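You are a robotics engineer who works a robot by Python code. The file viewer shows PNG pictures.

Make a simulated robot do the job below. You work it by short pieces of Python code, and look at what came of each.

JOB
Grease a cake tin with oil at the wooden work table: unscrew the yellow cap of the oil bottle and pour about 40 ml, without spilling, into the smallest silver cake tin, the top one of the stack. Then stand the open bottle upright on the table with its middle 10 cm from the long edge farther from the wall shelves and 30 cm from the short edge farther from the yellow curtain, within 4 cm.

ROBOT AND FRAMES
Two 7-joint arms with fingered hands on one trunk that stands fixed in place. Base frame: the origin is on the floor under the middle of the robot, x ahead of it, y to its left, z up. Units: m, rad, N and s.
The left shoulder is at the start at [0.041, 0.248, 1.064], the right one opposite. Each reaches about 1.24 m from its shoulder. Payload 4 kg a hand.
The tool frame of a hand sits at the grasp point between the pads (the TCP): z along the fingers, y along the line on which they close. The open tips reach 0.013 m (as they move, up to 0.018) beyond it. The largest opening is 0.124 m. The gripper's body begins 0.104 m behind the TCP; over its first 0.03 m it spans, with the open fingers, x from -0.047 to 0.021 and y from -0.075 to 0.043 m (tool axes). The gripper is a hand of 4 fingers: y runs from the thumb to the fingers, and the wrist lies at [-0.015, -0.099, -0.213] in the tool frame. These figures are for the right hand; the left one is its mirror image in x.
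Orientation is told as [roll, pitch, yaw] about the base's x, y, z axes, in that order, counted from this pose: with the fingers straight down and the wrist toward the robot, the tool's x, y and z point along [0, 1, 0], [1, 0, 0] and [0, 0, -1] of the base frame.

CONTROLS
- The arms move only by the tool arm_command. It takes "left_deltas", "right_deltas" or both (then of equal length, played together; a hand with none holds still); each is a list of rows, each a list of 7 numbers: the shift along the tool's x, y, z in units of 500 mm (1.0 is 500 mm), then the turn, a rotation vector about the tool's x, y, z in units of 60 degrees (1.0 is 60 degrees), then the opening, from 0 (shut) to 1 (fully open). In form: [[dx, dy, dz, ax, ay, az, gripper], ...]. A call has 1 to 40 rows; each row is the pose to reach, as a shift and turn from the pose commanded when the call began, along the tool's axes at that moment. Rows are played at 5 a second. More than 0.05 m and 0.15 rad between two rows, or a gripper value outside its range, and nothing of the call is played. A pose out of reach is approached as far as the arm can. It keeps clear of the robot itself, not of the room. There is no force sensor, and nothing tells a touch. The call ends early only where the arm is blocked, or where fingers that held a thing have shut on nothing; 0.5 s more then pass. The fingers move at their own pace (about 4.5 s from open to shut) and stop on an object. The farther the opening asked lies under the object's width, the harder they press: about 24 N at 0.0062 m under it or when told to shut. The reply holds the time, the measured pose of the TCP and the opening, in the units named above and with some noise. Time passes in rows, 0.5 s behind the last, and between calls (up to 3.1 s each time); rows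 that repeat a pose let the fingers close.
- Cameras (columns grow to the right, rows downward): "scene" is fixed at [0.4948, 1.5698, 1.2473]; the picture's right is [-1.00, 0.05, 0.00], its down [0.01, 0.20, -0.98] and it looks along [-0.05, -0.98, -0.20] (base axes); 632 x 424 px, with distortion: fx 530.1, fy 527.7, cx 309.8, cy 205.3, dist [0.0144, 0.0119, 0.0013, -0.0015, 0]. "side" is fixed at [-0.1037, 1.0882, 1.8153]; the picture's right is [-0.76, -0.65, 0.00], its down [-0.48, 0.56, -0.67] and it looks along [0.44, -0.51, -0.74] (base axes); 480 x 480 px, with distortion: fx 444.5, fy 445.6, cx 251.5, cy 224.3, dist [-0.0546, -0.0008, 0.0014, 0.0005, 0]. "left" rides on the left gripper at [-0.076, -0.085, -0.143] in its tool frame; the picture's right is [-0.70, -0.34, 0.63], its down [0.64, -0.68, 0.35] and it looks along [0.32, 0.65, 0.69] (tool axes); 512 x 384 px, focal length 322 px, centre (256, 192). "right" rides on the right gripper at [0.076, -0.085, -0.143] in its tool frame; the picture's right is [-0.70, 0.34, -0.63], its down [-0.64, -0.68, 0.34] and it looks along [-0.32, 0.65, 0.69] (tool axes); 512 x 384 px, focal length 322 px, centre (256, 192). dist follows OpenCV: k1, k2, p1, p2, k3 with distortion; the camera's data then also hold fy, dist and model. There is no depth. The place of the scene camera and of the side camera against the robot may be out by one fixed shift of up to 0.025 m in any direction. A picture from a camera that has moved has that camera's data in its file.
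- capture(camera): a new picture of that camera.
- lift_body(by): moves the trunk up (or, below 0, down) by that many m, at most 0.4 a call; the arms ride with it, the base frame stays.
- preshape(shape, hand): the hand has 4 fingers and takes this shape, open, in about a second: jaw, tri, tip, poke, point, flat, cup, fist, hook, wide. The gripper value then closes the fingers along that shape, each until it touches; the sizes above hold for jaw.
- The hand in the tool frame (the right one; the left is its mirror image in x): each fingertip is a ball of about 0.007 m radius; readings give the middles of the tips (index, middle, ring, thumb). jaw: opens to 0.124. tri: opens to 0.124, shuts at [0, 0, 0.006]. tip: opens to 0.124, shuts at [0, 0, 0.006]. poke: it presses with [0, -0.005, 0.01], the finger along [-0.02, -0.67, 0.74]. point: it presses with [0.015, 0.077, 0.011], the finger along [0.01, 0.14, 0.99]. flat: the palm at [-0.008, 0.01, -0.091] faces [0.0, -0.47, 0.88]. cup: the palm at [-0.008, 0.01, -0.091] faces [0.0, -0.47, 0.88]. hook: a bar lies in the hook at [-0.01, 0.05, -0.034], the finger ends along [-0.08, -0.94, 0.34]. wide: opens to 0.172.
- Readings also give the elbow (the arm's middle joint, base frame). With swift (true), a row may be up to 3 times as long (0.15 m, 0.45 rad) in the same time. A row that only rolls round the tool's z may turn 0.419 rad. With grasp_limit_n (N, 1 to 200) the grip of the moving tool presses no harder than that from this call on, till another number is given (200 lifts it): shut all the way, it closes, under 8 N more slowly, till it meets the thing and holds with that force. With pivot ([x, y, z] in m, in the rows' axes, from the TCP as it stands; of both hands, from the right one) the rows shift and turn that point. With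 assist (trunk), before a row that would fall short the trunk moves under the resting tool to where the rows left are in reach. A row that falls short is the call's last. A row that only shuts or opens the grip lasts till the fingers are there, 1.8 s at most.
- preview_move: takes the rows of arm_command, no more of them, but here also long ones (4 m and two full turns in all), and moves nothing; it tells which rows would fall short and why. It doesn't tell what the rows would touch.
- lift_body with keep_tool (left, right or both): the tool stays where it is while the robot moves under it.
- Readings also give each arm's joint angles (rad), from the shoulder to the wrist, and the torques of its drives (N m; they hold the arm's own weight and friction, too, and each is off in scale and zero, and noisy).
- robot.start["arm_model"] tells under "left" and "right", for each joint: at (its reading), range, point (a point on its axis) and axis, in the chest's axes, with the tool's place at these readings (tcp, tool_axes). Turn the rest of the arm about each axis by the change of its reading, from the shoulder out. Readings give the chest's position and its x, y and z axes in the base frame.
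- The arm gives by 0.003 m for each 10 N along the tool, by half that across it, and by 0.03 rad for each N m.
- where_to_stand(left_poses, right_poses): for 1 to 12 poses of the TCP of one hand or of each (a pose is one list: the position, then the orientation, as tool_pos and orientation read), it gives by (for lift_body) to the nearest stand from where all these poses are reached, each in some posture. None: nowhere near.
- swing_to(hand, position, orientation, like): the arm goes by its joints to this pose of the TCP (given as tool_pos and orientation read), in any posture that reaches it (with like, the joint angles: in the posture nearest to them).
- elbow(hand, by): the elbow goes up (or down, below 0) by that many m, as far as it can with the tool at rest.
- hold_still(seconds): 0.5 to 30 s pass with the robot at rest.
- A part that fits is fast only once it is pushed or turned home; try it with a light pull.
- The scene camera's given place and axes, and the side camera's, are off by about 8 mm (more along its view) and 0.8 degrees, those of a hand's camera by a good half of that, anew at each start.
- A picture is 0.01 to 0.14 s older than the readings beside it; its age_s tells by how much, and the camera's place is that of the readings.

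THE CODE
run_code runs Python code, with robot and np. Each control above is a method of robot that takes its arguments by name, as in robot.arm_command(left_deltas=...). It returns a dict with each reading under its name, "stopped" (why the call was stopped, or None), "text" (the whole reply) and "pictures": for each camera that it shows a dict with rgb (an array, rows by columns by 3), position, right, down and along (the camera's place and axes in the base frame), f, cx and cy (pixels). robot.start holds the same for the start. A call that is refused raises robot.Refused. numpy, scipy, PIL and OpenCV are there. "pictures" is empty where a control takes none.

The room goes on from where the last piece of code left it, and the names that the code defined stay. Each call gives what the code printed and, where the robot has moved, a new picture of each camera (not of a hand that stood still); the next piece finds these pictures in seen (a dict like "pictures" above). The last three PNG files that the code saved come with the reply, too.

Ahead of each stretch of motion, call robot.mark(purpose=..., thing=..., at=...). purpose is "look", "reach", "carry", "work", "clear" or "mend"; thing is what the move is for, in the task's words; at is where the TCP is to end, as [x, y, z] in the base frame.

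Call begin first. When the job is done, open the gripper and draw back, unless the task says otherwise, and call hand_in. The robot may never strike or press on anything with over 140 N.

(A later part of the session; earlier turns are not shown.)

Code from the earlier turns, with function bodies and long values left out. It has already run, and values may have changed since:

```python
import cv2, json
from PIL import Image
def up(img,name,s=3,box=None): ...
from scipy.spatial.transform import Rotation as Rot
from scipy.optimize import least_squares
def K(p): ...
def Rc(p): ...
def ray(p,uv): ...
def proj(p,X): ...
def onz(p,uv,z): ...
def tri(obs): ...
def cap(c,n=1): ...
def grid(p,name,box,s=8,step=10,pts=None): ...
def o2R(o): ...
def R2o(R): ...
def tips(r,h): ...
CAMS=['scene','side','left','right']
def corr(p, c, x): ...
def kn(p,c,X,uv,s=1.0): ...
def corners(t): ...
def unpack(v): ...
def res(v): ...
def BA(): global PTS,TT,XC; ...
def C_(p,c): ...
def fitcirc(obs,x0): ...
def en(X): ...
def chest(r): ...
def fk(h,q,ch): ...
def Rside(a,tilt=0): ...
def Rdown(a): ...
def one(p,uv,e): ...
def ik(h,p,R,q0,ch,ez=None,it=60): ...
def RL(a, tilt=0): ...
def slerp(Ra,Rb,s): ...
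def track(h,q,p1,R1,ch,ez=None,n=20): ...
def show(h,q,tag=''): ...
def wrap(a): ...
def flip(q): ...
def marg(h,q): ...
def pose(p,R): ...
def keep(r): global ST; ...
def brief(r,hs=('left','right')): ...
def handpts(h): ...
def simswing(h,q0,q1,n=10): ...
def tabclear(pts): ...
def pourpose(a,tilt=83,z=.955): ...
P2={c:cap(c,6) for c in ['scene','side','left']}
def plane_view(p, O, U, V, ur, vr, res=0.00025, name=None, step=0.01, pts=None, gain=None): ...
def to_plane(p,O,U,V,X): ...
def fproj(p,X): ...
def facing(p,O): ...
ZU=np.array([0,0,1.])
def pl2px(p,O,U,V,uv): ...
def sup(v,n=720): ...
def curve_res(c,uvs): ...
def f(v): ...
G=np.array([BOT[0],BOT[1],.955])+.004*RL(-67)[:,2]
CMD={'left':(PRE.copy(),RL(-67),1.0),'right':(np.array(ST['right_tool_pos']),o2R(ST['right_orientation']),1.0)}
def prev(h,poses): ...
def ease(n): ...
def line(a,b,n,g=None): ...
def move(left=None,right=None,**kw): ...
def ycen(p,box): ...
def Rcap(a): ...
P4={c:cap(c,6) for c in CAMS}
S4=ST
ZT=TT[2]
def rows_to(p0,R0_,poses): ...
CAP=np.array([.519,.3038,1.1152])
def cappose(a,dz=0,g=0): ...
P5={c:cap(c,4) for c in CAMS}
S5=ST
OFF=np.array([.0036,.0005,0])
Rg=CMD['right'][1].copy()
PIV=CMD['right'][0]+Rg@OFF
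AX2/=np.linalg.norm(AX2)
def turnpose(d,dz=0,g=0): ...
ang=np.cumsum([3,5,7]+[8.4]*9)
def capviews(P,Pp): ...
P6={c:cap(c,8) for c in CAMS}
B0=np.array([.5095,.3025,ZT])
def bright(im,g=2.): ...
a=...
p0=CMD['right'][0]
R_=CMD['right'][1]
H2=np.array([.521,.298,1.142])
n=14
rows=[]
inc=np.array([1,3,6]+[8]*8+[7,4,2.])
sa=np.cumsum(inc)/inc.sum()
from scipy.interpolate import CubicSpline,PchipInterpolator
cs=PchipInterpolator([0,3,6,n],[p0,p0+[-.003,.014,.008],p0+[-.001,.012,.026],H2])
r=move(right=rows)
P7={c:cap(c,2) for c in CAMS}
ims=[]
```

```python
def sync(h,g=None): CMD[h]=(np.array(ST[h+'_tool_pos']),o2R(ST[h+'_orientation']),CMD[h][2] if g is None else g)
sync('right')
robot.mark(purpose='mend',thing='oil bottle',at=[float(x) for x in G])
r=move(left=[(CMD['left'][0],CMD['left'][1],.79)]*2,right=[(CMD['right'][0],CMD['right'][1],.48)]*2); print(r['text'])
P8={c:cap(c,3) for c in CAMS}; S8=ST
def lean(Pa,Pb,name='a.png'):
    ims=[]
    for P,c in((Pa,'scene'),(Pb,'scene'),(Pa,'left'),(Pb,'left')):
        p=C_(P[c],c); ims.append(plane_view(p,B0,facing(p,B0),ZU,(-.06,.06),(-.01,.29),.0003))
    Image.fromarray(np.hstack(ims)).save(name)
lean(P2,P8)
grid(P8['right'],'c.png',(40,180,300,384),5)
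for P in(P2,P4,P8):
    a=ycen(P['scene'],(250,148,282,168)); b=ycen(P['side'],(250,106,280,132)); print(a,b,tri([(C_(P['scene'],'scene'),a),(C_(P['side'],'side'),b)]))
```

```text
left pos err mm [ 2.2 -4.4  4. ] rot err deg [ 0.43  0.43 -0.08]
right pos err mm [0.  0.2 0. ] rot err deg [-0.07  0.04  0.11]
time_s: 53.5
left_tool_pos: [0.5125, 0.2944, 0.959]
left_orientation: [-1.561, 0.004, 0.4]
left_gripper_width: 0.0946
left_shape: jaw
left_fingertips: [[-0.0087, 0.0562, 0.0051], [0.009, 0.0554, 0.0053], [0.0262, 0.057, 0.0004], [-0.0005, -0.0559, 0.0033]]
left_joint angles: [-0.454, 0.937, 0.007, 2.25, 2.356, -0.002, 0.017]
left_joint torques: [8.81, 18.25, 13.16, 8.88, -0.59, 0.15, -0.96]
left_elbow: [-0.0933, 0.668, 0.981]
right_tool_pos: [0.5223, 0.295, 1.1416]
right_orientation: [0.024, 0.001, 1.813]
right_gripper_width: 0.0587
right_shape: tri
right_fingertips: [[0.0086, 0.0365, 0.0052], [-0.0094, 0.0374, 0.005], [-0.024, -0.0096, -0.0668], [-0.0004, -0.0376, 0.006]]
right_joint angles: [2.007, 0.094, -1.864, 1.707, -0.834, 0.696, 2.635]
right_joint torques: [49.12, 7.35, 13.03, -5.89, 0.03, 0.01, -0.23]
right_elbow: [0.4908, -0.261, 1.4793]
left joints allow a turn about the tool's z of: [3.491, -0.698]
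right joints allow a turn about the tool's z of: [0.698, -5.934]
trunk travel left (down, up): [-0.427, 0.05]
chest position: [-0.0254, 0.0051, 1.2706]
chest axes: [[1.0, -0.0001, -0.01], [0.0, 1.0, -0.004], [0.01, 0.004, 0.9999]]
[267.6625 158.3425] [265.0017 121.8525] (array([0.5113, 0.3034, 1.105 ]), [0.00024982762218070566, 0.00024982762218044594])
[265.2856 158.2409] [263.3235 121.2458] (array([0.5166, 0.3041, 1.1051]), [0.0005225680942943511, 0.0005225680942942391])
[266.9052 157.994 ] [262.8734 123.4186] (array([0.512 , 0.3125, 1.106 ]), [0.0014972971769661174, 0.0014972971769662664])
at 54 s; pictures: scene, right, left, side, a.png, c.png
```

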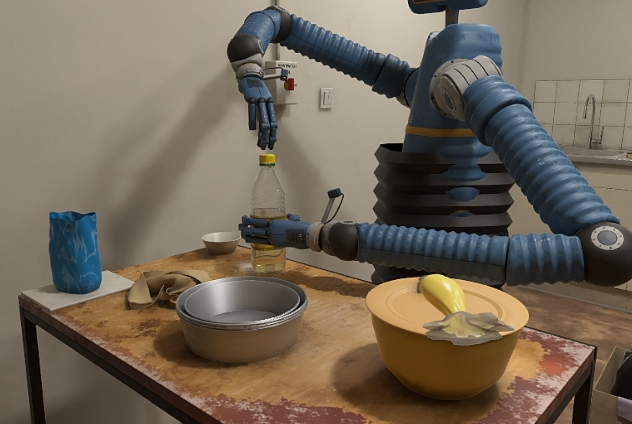

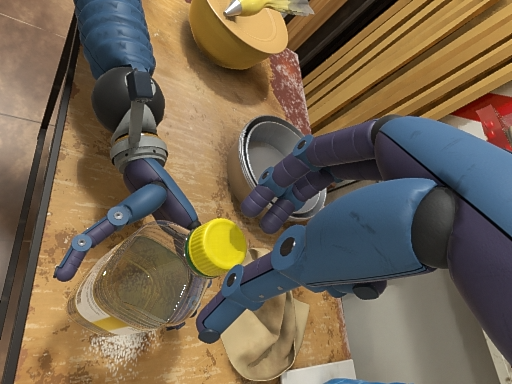

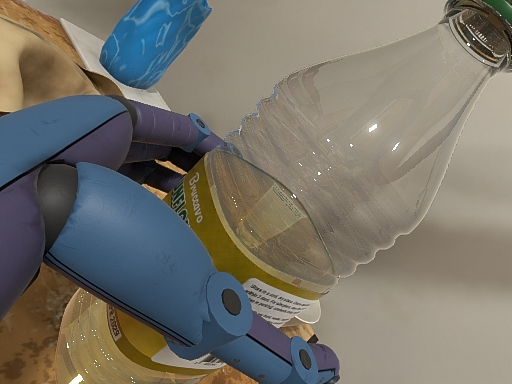

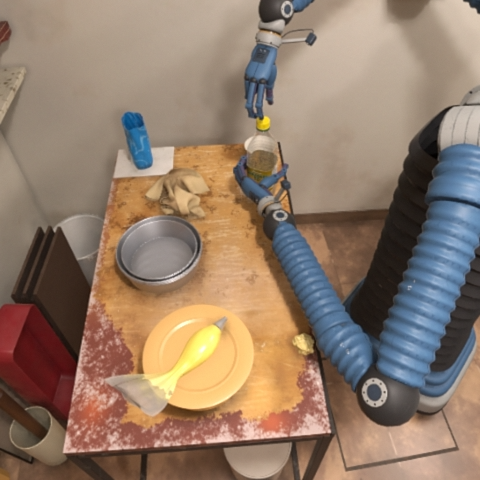

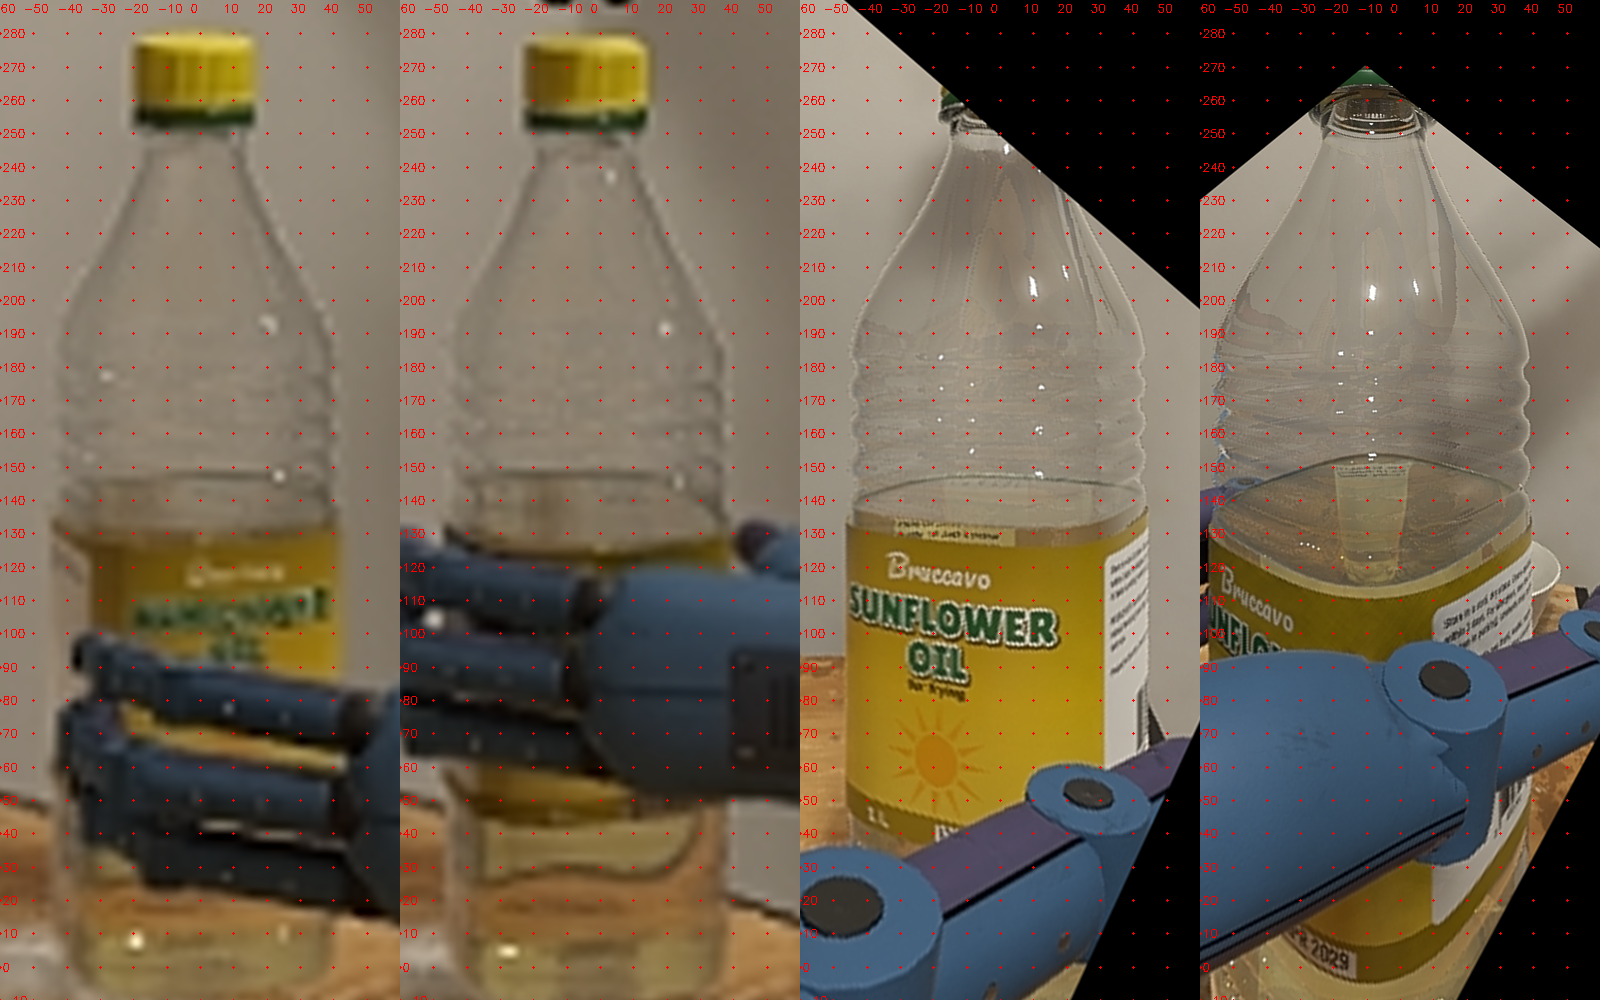

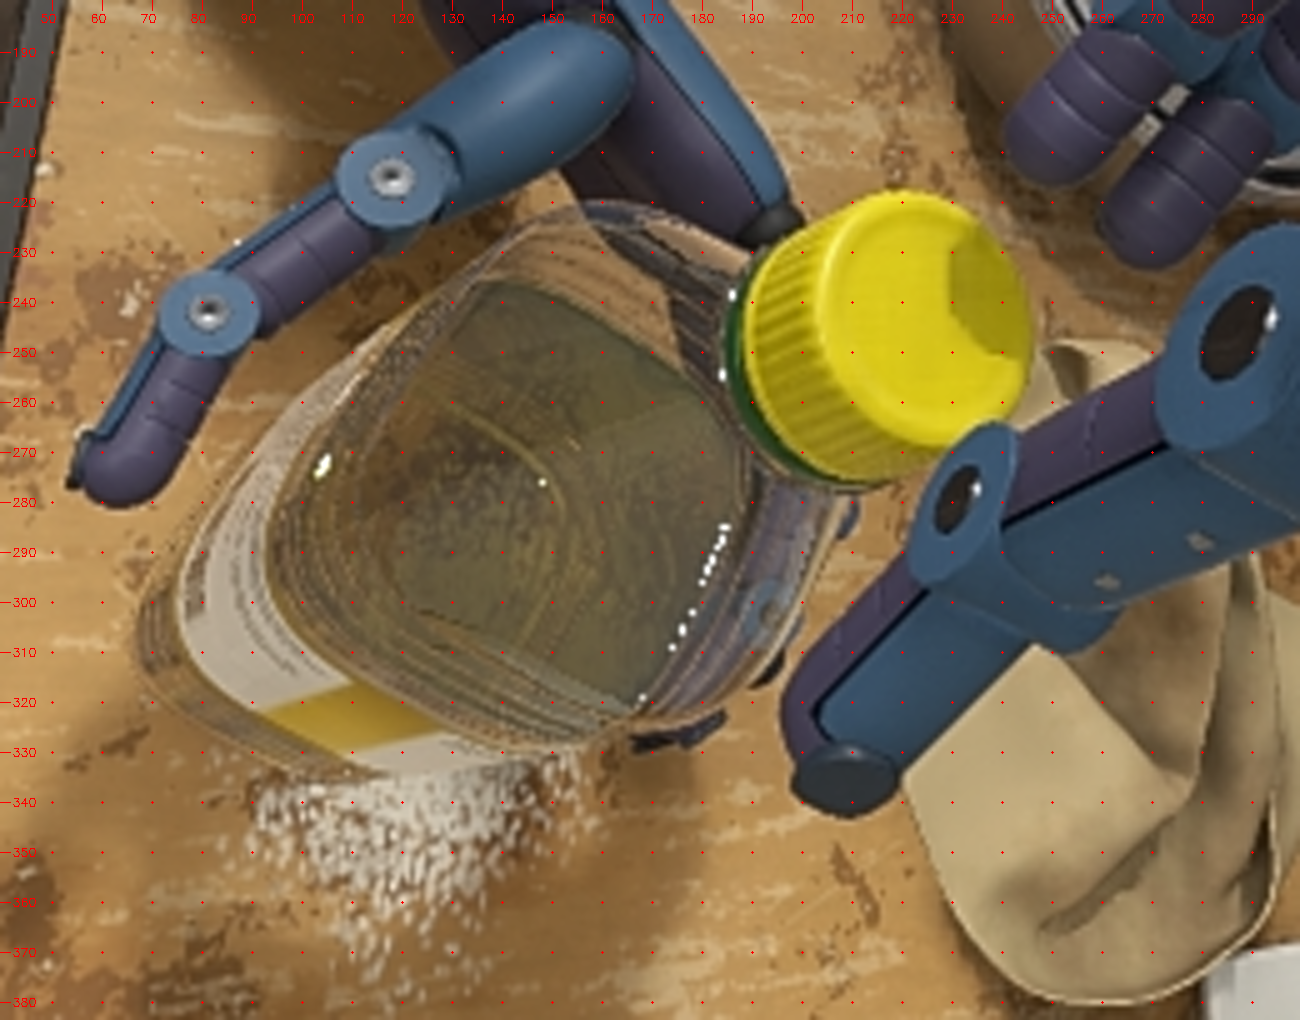

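```python
P8={c:cap(c,8) for c in CAMS}
print(onz(C_(P8['right'],'right'),(224,243.5),1.1152), tri([(C_(P8['right'],'right'),(224,243.5)),(C_(P8['scene'],'scene'),(266.9,154.2)),(C_(P8['side'],'side'),(262.9,120.4))]))
B8=np.array([.5135,.3115,ZT]); pL=C_(P8['left'],'left'); U8=facing(pL,B8)
plane_view(pL,B8,U8,ZU,(-.06,.06),(.10,.17),.0001,'a.png')
plane_view(pL,B8,U8,ZU,(-.06,.06),(.13,.275),.00012,'b.png')
grid(P8['right'],'c.png',(170,200,270,290),11)
```

```text
[0.5147 0.3105 1.1152] (array([0.5133, 0.311 , 1.1146]), [0.0015586337144850328, 0.001187219277867271, 0.0018647895469794287])
at 54 s; pictures: a.png, b.png, c.png
```

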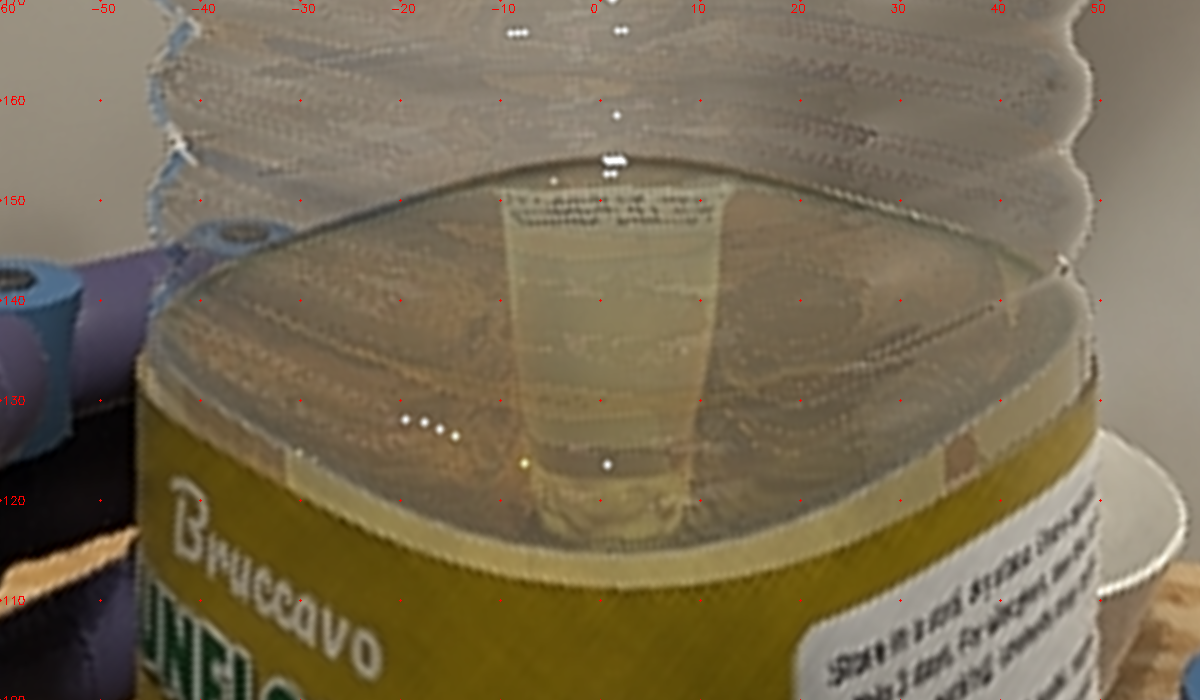

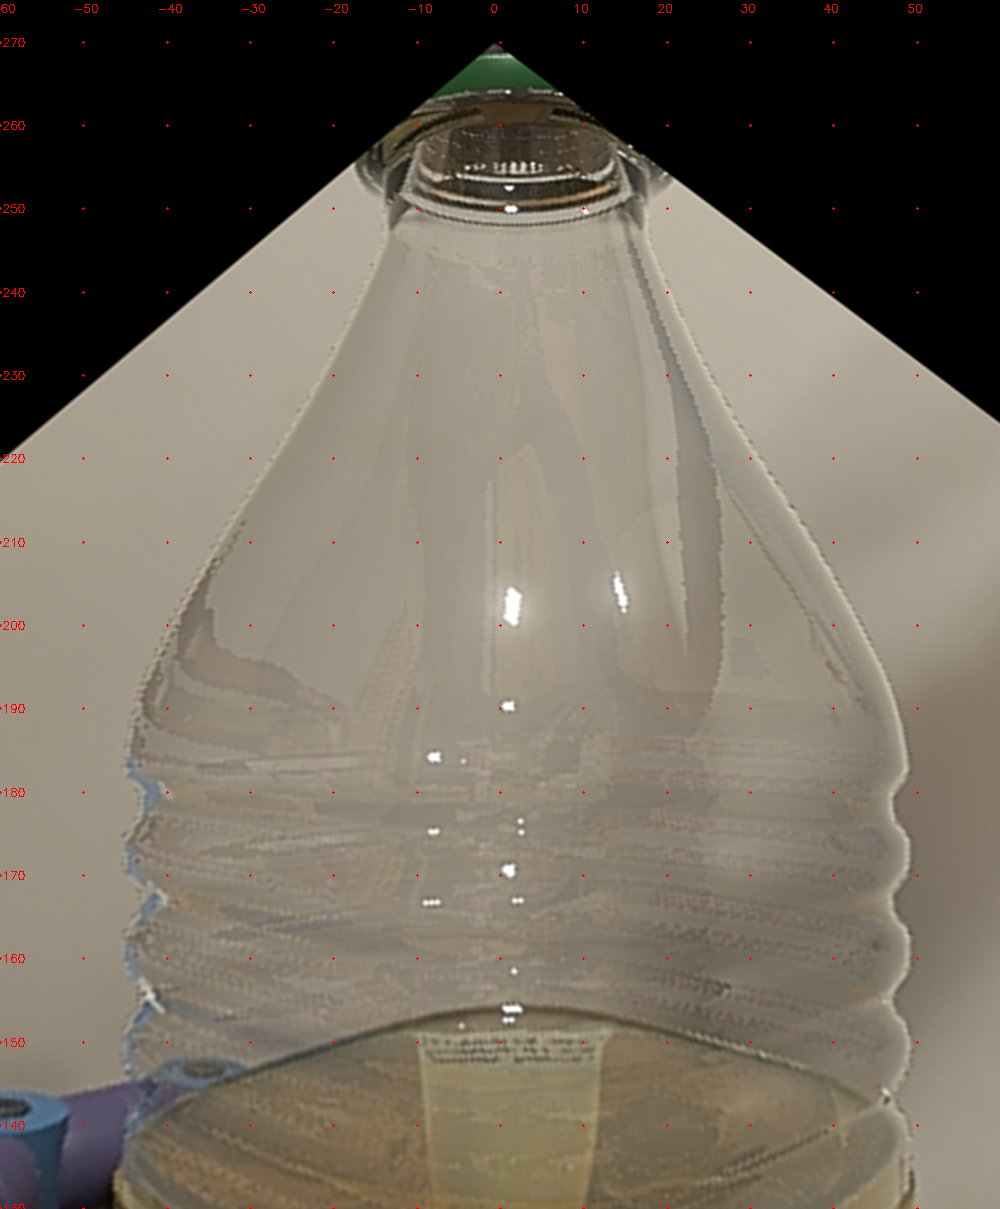

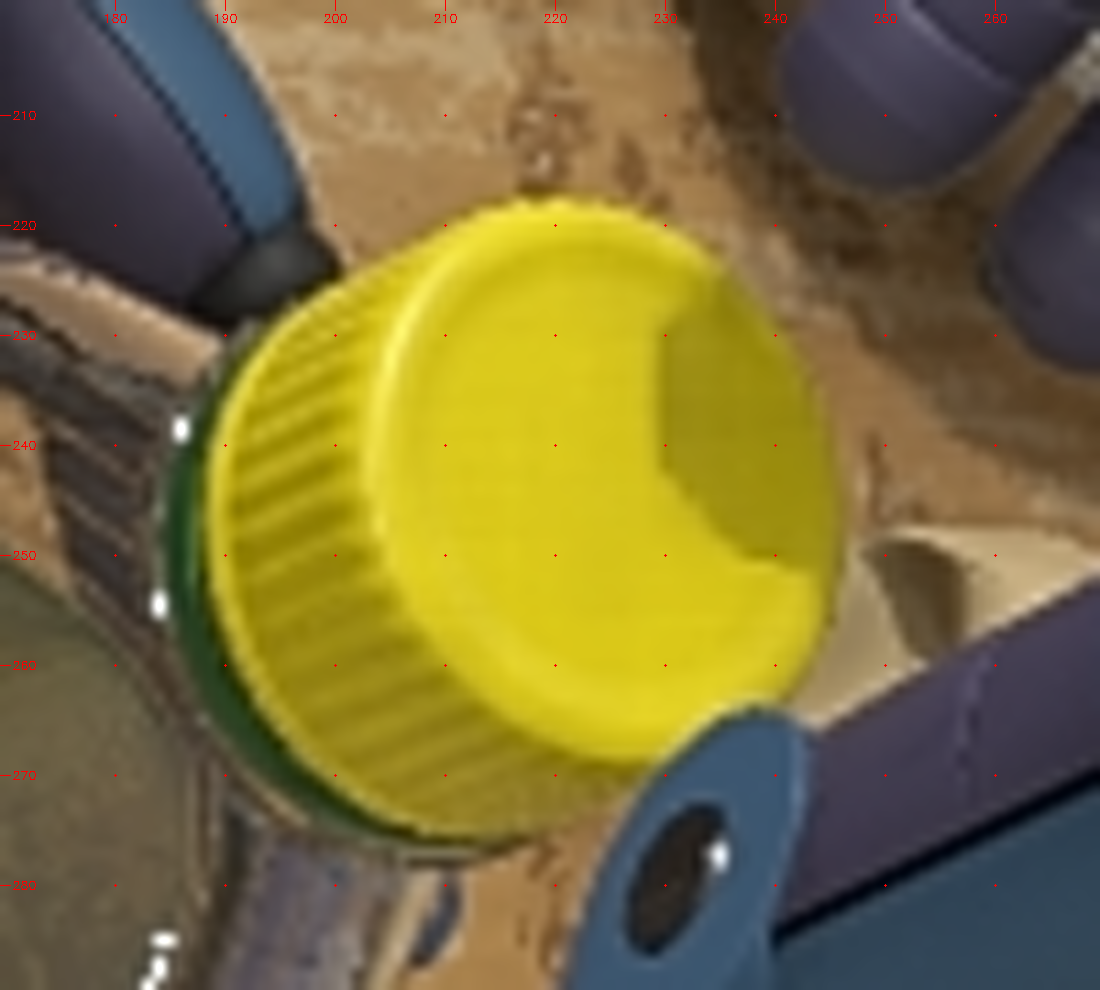

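```python
def ymask(img):
    im=img.astype(float); r,g,b=im[...,0],im[...,1],im[...,2]
    return ((g-b)/(g+1)>.68)&(g>.80*r)&(r>.98*g)&(r>70)
def capfit(p,c0,ax=ZU,fixz=None,name=None):
    # fit a cylinder's outline to the yellow blob; occluded parts count little
    m=ymask(p['rgb']).astype(np.uint8); n,lab=cv2.connectedComponents(m)
    uv=fproj(p,c0)[0].round().astype(int); sub=lab[uv[1]-15:uv[1]+15,uv[0]-15:uv[0]+15]; k=np.bincount(sub[sub>0]).argmax()
    m=(lab==k).astype(np.uint8); cnt=max(cv2.findContours(m,cv2.RETR_EXTERNAL,cv2.CHAIN_APPROX_NONE)[0],key=len)[:,0].astype(float)
    hull=cv2.convexHull(cnt.astype(np.float32))
    pts=np.array([q for q in cnt if cv2.pointPolygonTest(hull,tuple(q),True)<.8])
    u=np.cross(ax,[1,0,0]);u/=np.linalg.norm(u);w=np.cross(ax,u); a=np.linspace(0,2*np.pi,90); ci=np.outer(np.cos(a),u)+np.outer(np.sin(a),w)
    def outline(c):
        X=np.vstack([c+.0165*ci,c-.002*ax+.018*ci,c-.0175*ax+.0186*ci]); return cv2.convexHull(fproj(p,X).astype(np.float32))
    def f(v):
        c=np.array([v[0],v[1],v[2] if fixz is None else fixz]); h=outline(c)
        return np.array([cv2.pointPolygonTest(h,tuple(q),True)-.5 for q in pts])
    s=least_squares(f,np.array(c0,float),diff_step=1e-4,loss='soft_l1',x_scale=.01); c=s.x.copy()
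    if fixz is not None:c[2]=fixz
    if name: grid(p,name,(max(0,uv[0]-55),uv[1]-50,uv[0]+55,min(384,uv[1]+55)),8,pts=outline(c)[:,0])
    return c,np.sqrt(np.mean(s.fun**2))
def intool(r,h,X): return o2R(r[h+'_orientation']).T@(np.array(X)-r[h+'_tool_pos'])
for P,S_,c0,nm in((P4,S4,CAP,'a.png'),(P5,S5,[.516,.303,1.115],'b.png'),(P8,S8,[.5147,.3105,1.115],'c.png')):
    for fz in(None,1.1152):
        c,e=capfit(C_(P['right'],'right'),c0,fixz=fz,name=nm); print(c,round(e,2),'tool',intool(S_,'right',c))
```

```text
[0.5214 0.3078 1.1108] 0.79 tool [-0.0049  0.002   0.0441]
[0.5201 0.3055 1.1152] 1.0 tool [-0.003  -0.0001  0.0397]
[0.5172 0.3072 1.1093] 3.28 tool [0.0019 0.005  0.0058]
[0.5162 0.3033 1.1152] 3.97 tool [ 0.0037  0.0014 -0.    ]
[0.5155 0.3144 1.1123] 0.69 tool [0.0012 0.0205 0.0293]
[0.5148 0.3125 1.1152] 0.83 tool [0.0025 0.0189 0.0264]
at 54 s; pictures: a.png, b.png, c.png
```

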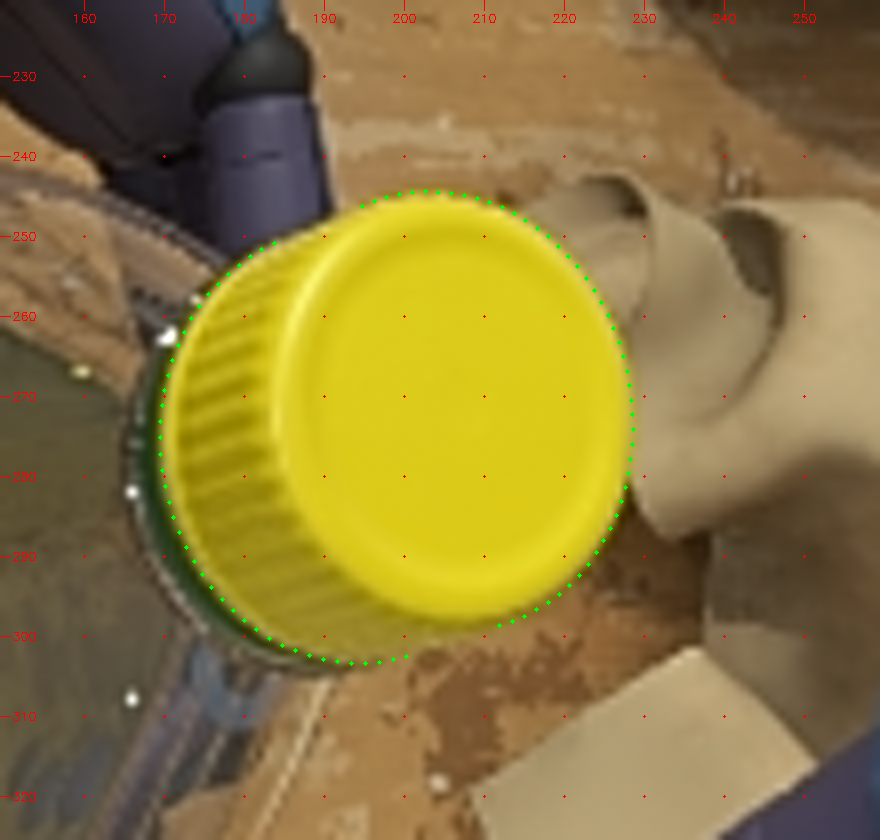

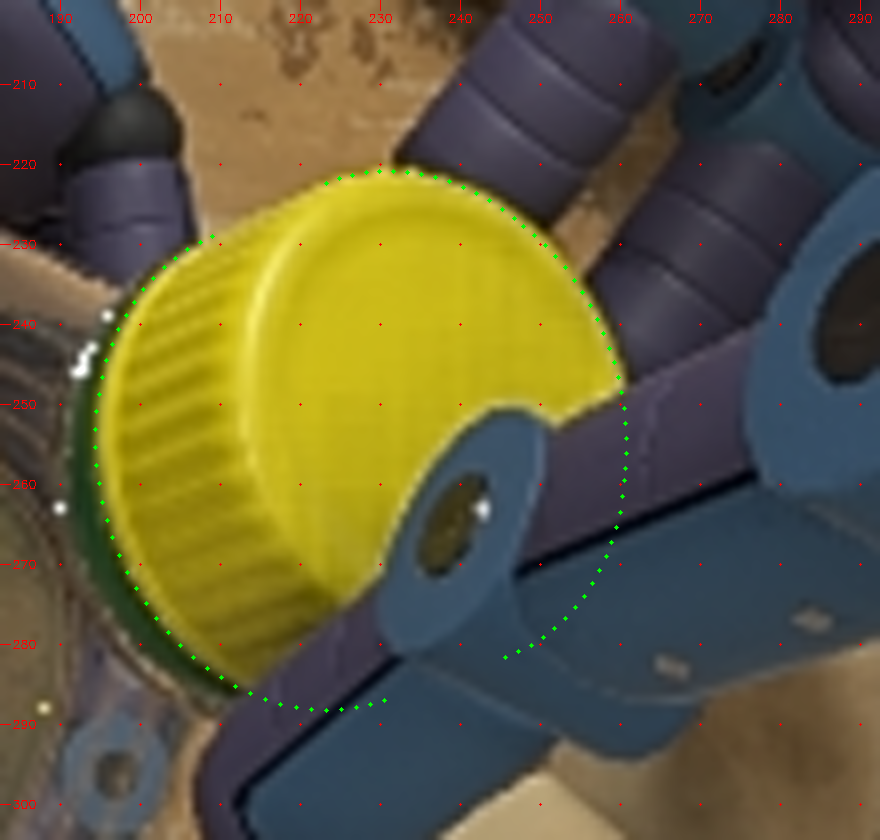

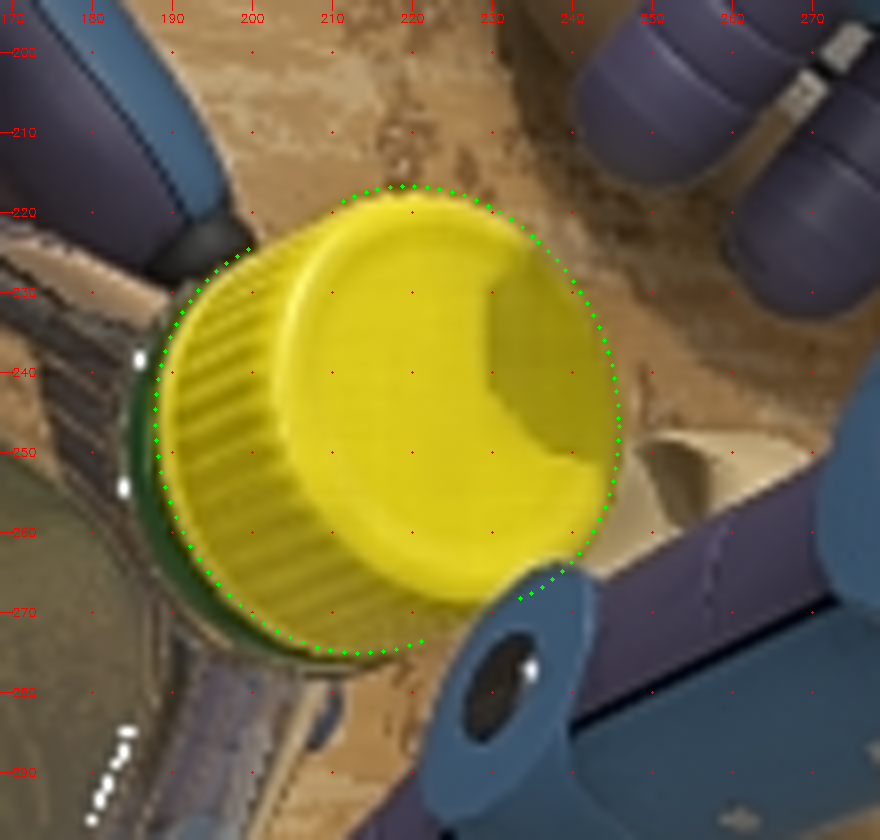

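```python
sync('left'); sync('right')
G2=np.array([.5123,.2997,.959]); CAP=np.array([.5143,.3115,1.115])
RAX=np.eye(3); AX=ZU.copy()
Rg=Rdown(104); OFF=np.array([-.002,.0007,0]); pg=CAP-Rg@OFF+[0,0,-.0015]
robot.mark(purpose='mend',thing='yellow cap',at=[float(x) for x in pg])
L=line(CMD['left'],(G2,RL(-67),.72),3)+[(G2,RL(-67),0)]*4
p0=CMD['right'][0]; sx=[.2,.6,.9,1,1,1,1]; sz=[0,.08,.25,.5,.75,.93,1]
Rr_=[(p0+(pg-p0)*[a,a,b],slerp(CMD['right'][1],Rg,a),.48 if b<.7 else .43) for a,b in zip(sx,sz)]
r=move(left=L,right=Rr_); print(r['text'])
P9={c:cap(c,2) for c in CAMS}; S9=ST
lean(P8,P9)
c,e=capfit(C_(P9['right'],'right'),CAP,fixz=1.1148,name='b.png'); print(c,e,intool(S9,'right',c))
```

```text
left pos err mm [-0.5  0.3 -1.8] rot err deg [ 0.43 -0.01 -0.25]
right pos err mm [-1.3  2.1  1. ] rot err deg [ 0.32 -0.1  -0.01]
time_s: 55.4
left_tool_pos: [0.5118, 0.3, 0.9572]
left_orientation: [-1.564, -0.003, 0.397]
left_gripper_width: 0.0855
left_shape: jaw
left_fingertips: [[-0.0078, 0.0479, 0.0048], [0.0089, 0.0474, 0.0048], [0.0261, 0.0492, -0.0001], [-0.0011, -0.0445, 0.0082]]
left_joint angles: [-0.461, 0.92, 0.028, 2.241, 2.351, -0.024, 0.016]
left_joint torques: [9.14, 18.03, 14.09, 10.08, -0.47, 0.27, -0.89]
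left_elbow: [-0.097, 0.6611, 0.9772]
right_tool_pos: [0.5112, 0.3124, 1.1145]
right_orientation: [-0.003, -0.005, 1.815]
right_gripper_width: 0.0541
right_shape: tri
right_fingertips: [[0.0081, 0.0329, 0.0049], [-0.009, 0.033, 0.0051], [-0.0229, -0.0101, -0.0672], [-0.0003, -0.034, 0.0053]]
right_joint angles: [2.005, 0.058, -1.902, 1.723, -0.874, 0.616, 2.66]
right_joint torques: [48.32, 8.09, 13.83, -5.17, 0.06, -0.13, -0.13]
right_elbow: [0.4924, -0.2423, 1.4744]
left joints allow a turn about the tool's z of: [3.491, -0.698]
right joints allow a turn about the tool's z of: [0.524, -5.934]
trunk travel left (down, up): [-0.427, 0.05]
chest position: [-0.0257, 0.0052, 1.2706]
chest axes: [[1.0, 0.0, -0.0098], [0.0, 1.0, -0.0041], [0.0098, 0.0041, 0.9999]]
[0.5209 0.3137 1.1148] 1.2428388065986165 [-0.0097 -0.0011 -0.0003]
at 55 s; pictures: scene, right, left, side, a.png, b.png
```

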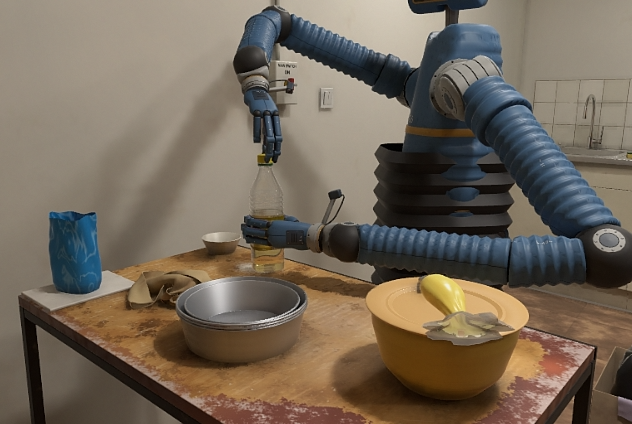

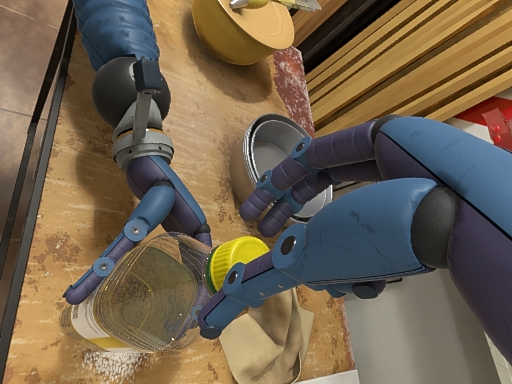

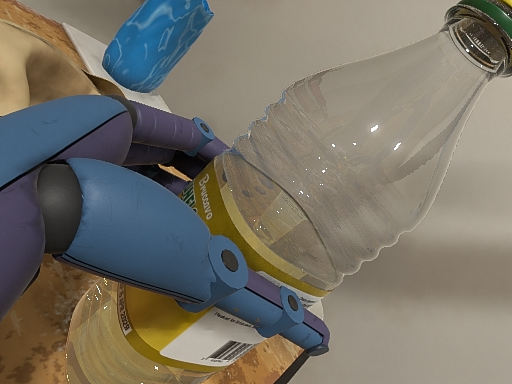

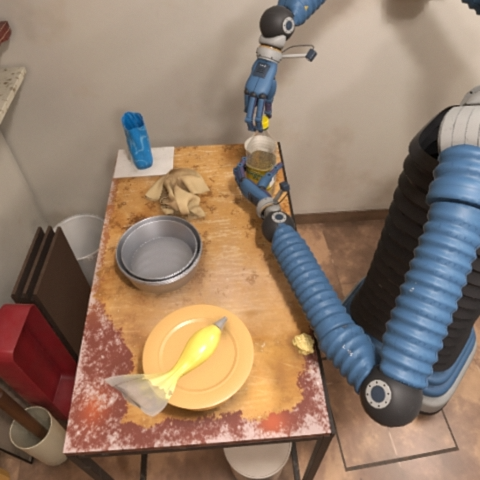

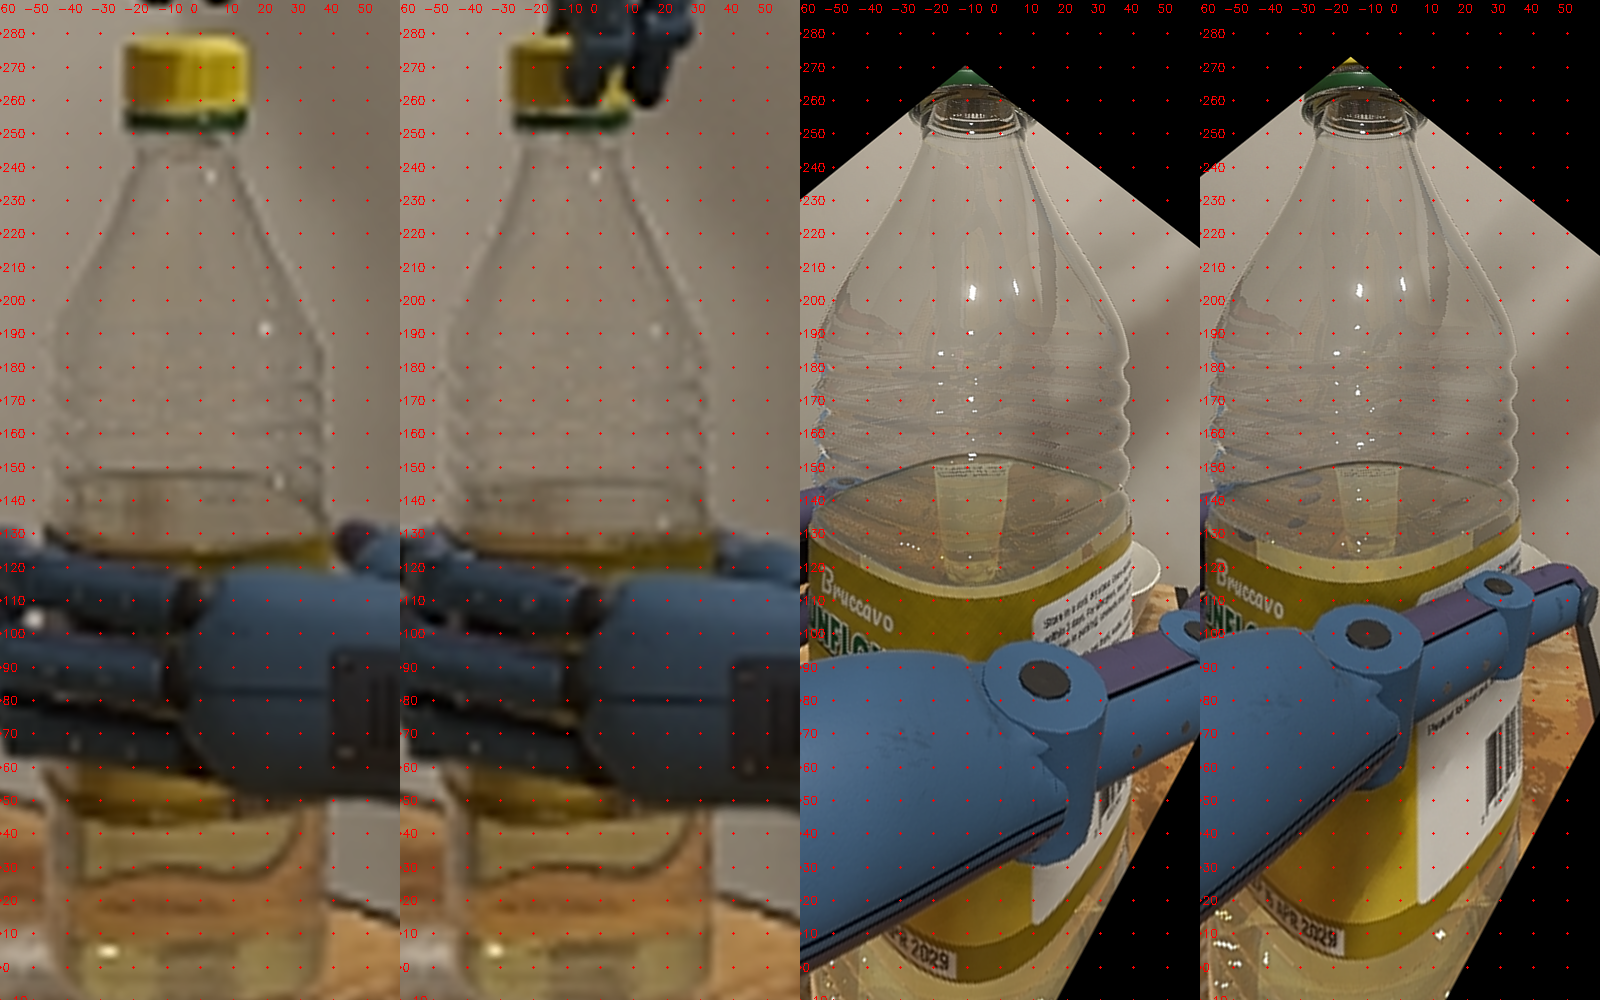

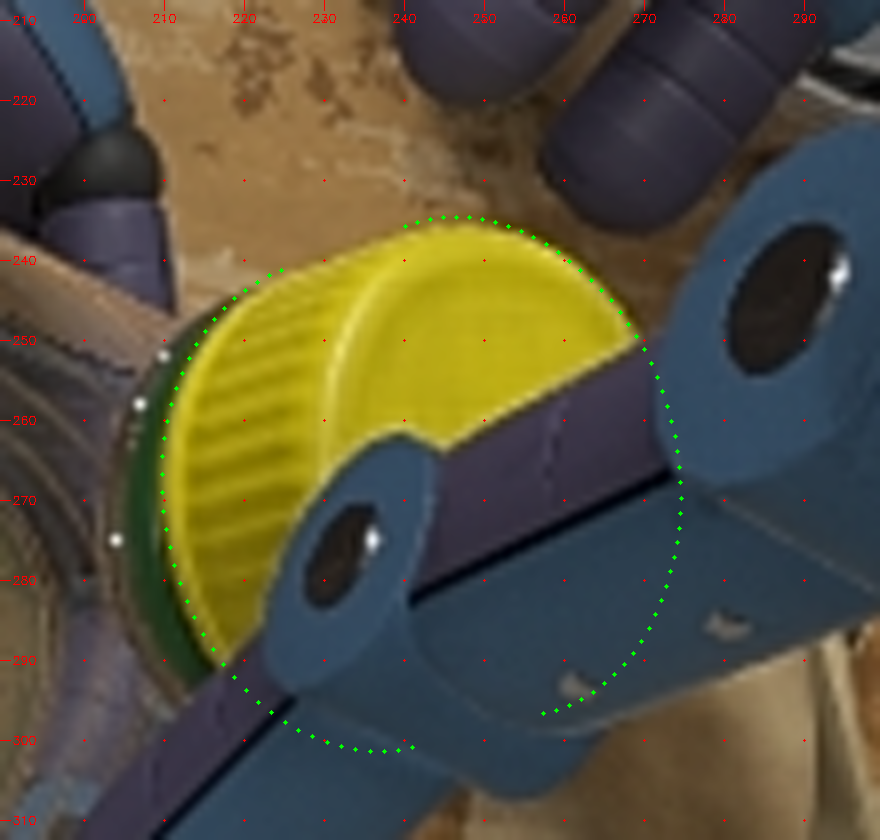

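```python
pg=CMD['right'][0]+Rg@np.array([-.0074,-.0025,.001])
rows=line(CMD['right'],(pg,Rg,.36),3,g=[.42,.39,.35])+[(pg,Rg,0)]*2
r=move(right=rows); print(r['text'])
def circ(r):
    t=np.array(r['right_fingertips'])[[0,1,3],:2]; A=2*(t[1:]-t[0]); b=(t[1:]**2).sum(1)-(t[0]**2).sum(); c=np.linalg.solve(A,b); return c,np.linalg.norm(t[0]-c)
P10={c:cap(c,2) for c in CAMS}; S10=ST
c,e=capfit(C_(P10['right'],'right'),[.52,.313,1.115],fixz=1.1148,name='b.png'); print(c,e,intool(S10,'right',c),circ(r))
lean(P9,P10)
```

```text
right pos err mm [0.7 1.6 0.5] rot err deg [ 0.32 -0.1  -0.01]
time_s: 57.2
left_tool_pos: [0.513, 0.302, 0.9587]
left_orientation: [-1.563, -0.002, 0.399]
left_gripper_width: 0.0856
left_shape: jaw
left_fingertips: [[-0.0078, 0.0479, 0.0048], [0.0089, 0.0474, 0.0048], [0.0261, 0.0492, -0.0001], [0.0002, -0.0435, 0.0094]]
left_joint angles: [-0.463, 0.923, 0.028, 2.241, 2.353, -0.023, 0.017]
left_joint torques: [7.38, 17.67, 11.8, 10.67, -0.75, -0.5, -1.15]
left_elbow: [-0.0952, 0.6612, 0.9768]
right_tool_pos: [0.521, 0.3113, 1.113]
right_orientation: [-0.003, -0.005, 1.815]
right_gripper_width: 0.0359
right_shape: tri
right_fingertips: [[0.0088, 0.0253, 0.0049], [-0.0094, 0.0248, 0.0045], [-0.0236, -0.0084, -0.0733], [-0.0001, -0.0268, 0.0073]]
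right_joint angles: [1.995, 0.059, -1.899, 1.705, -0.869, 0.628, 2.644]
right_joint torques: [47.93, 7.62, 12.29, -6.83, -0.13, -0.36, -0.27]
right_elbow: [0.4948, -0.2429, 1.4719]
right joints allow a turn about the tool's z of: [0.524, -5.934]
trunk travel left (down, up): [-0.427, 0.05]
chest position: [-0.0257, 0.0052, 1.2706]
chest axes: [[1.0, 0.0, -0.0097], [0.0, 1.0, -0.004], [0.0097, 0.004, 0.9999]]
[0.5215 0.3155 1.1148] 2.3992975025969665 [-0.0015  0.0039 -0.0018] (array([ 0.0004, -0.0001]), np.float64(0.026730928059340932))
at 57 s; pictures: scene, right, side, b.png, a.png
```

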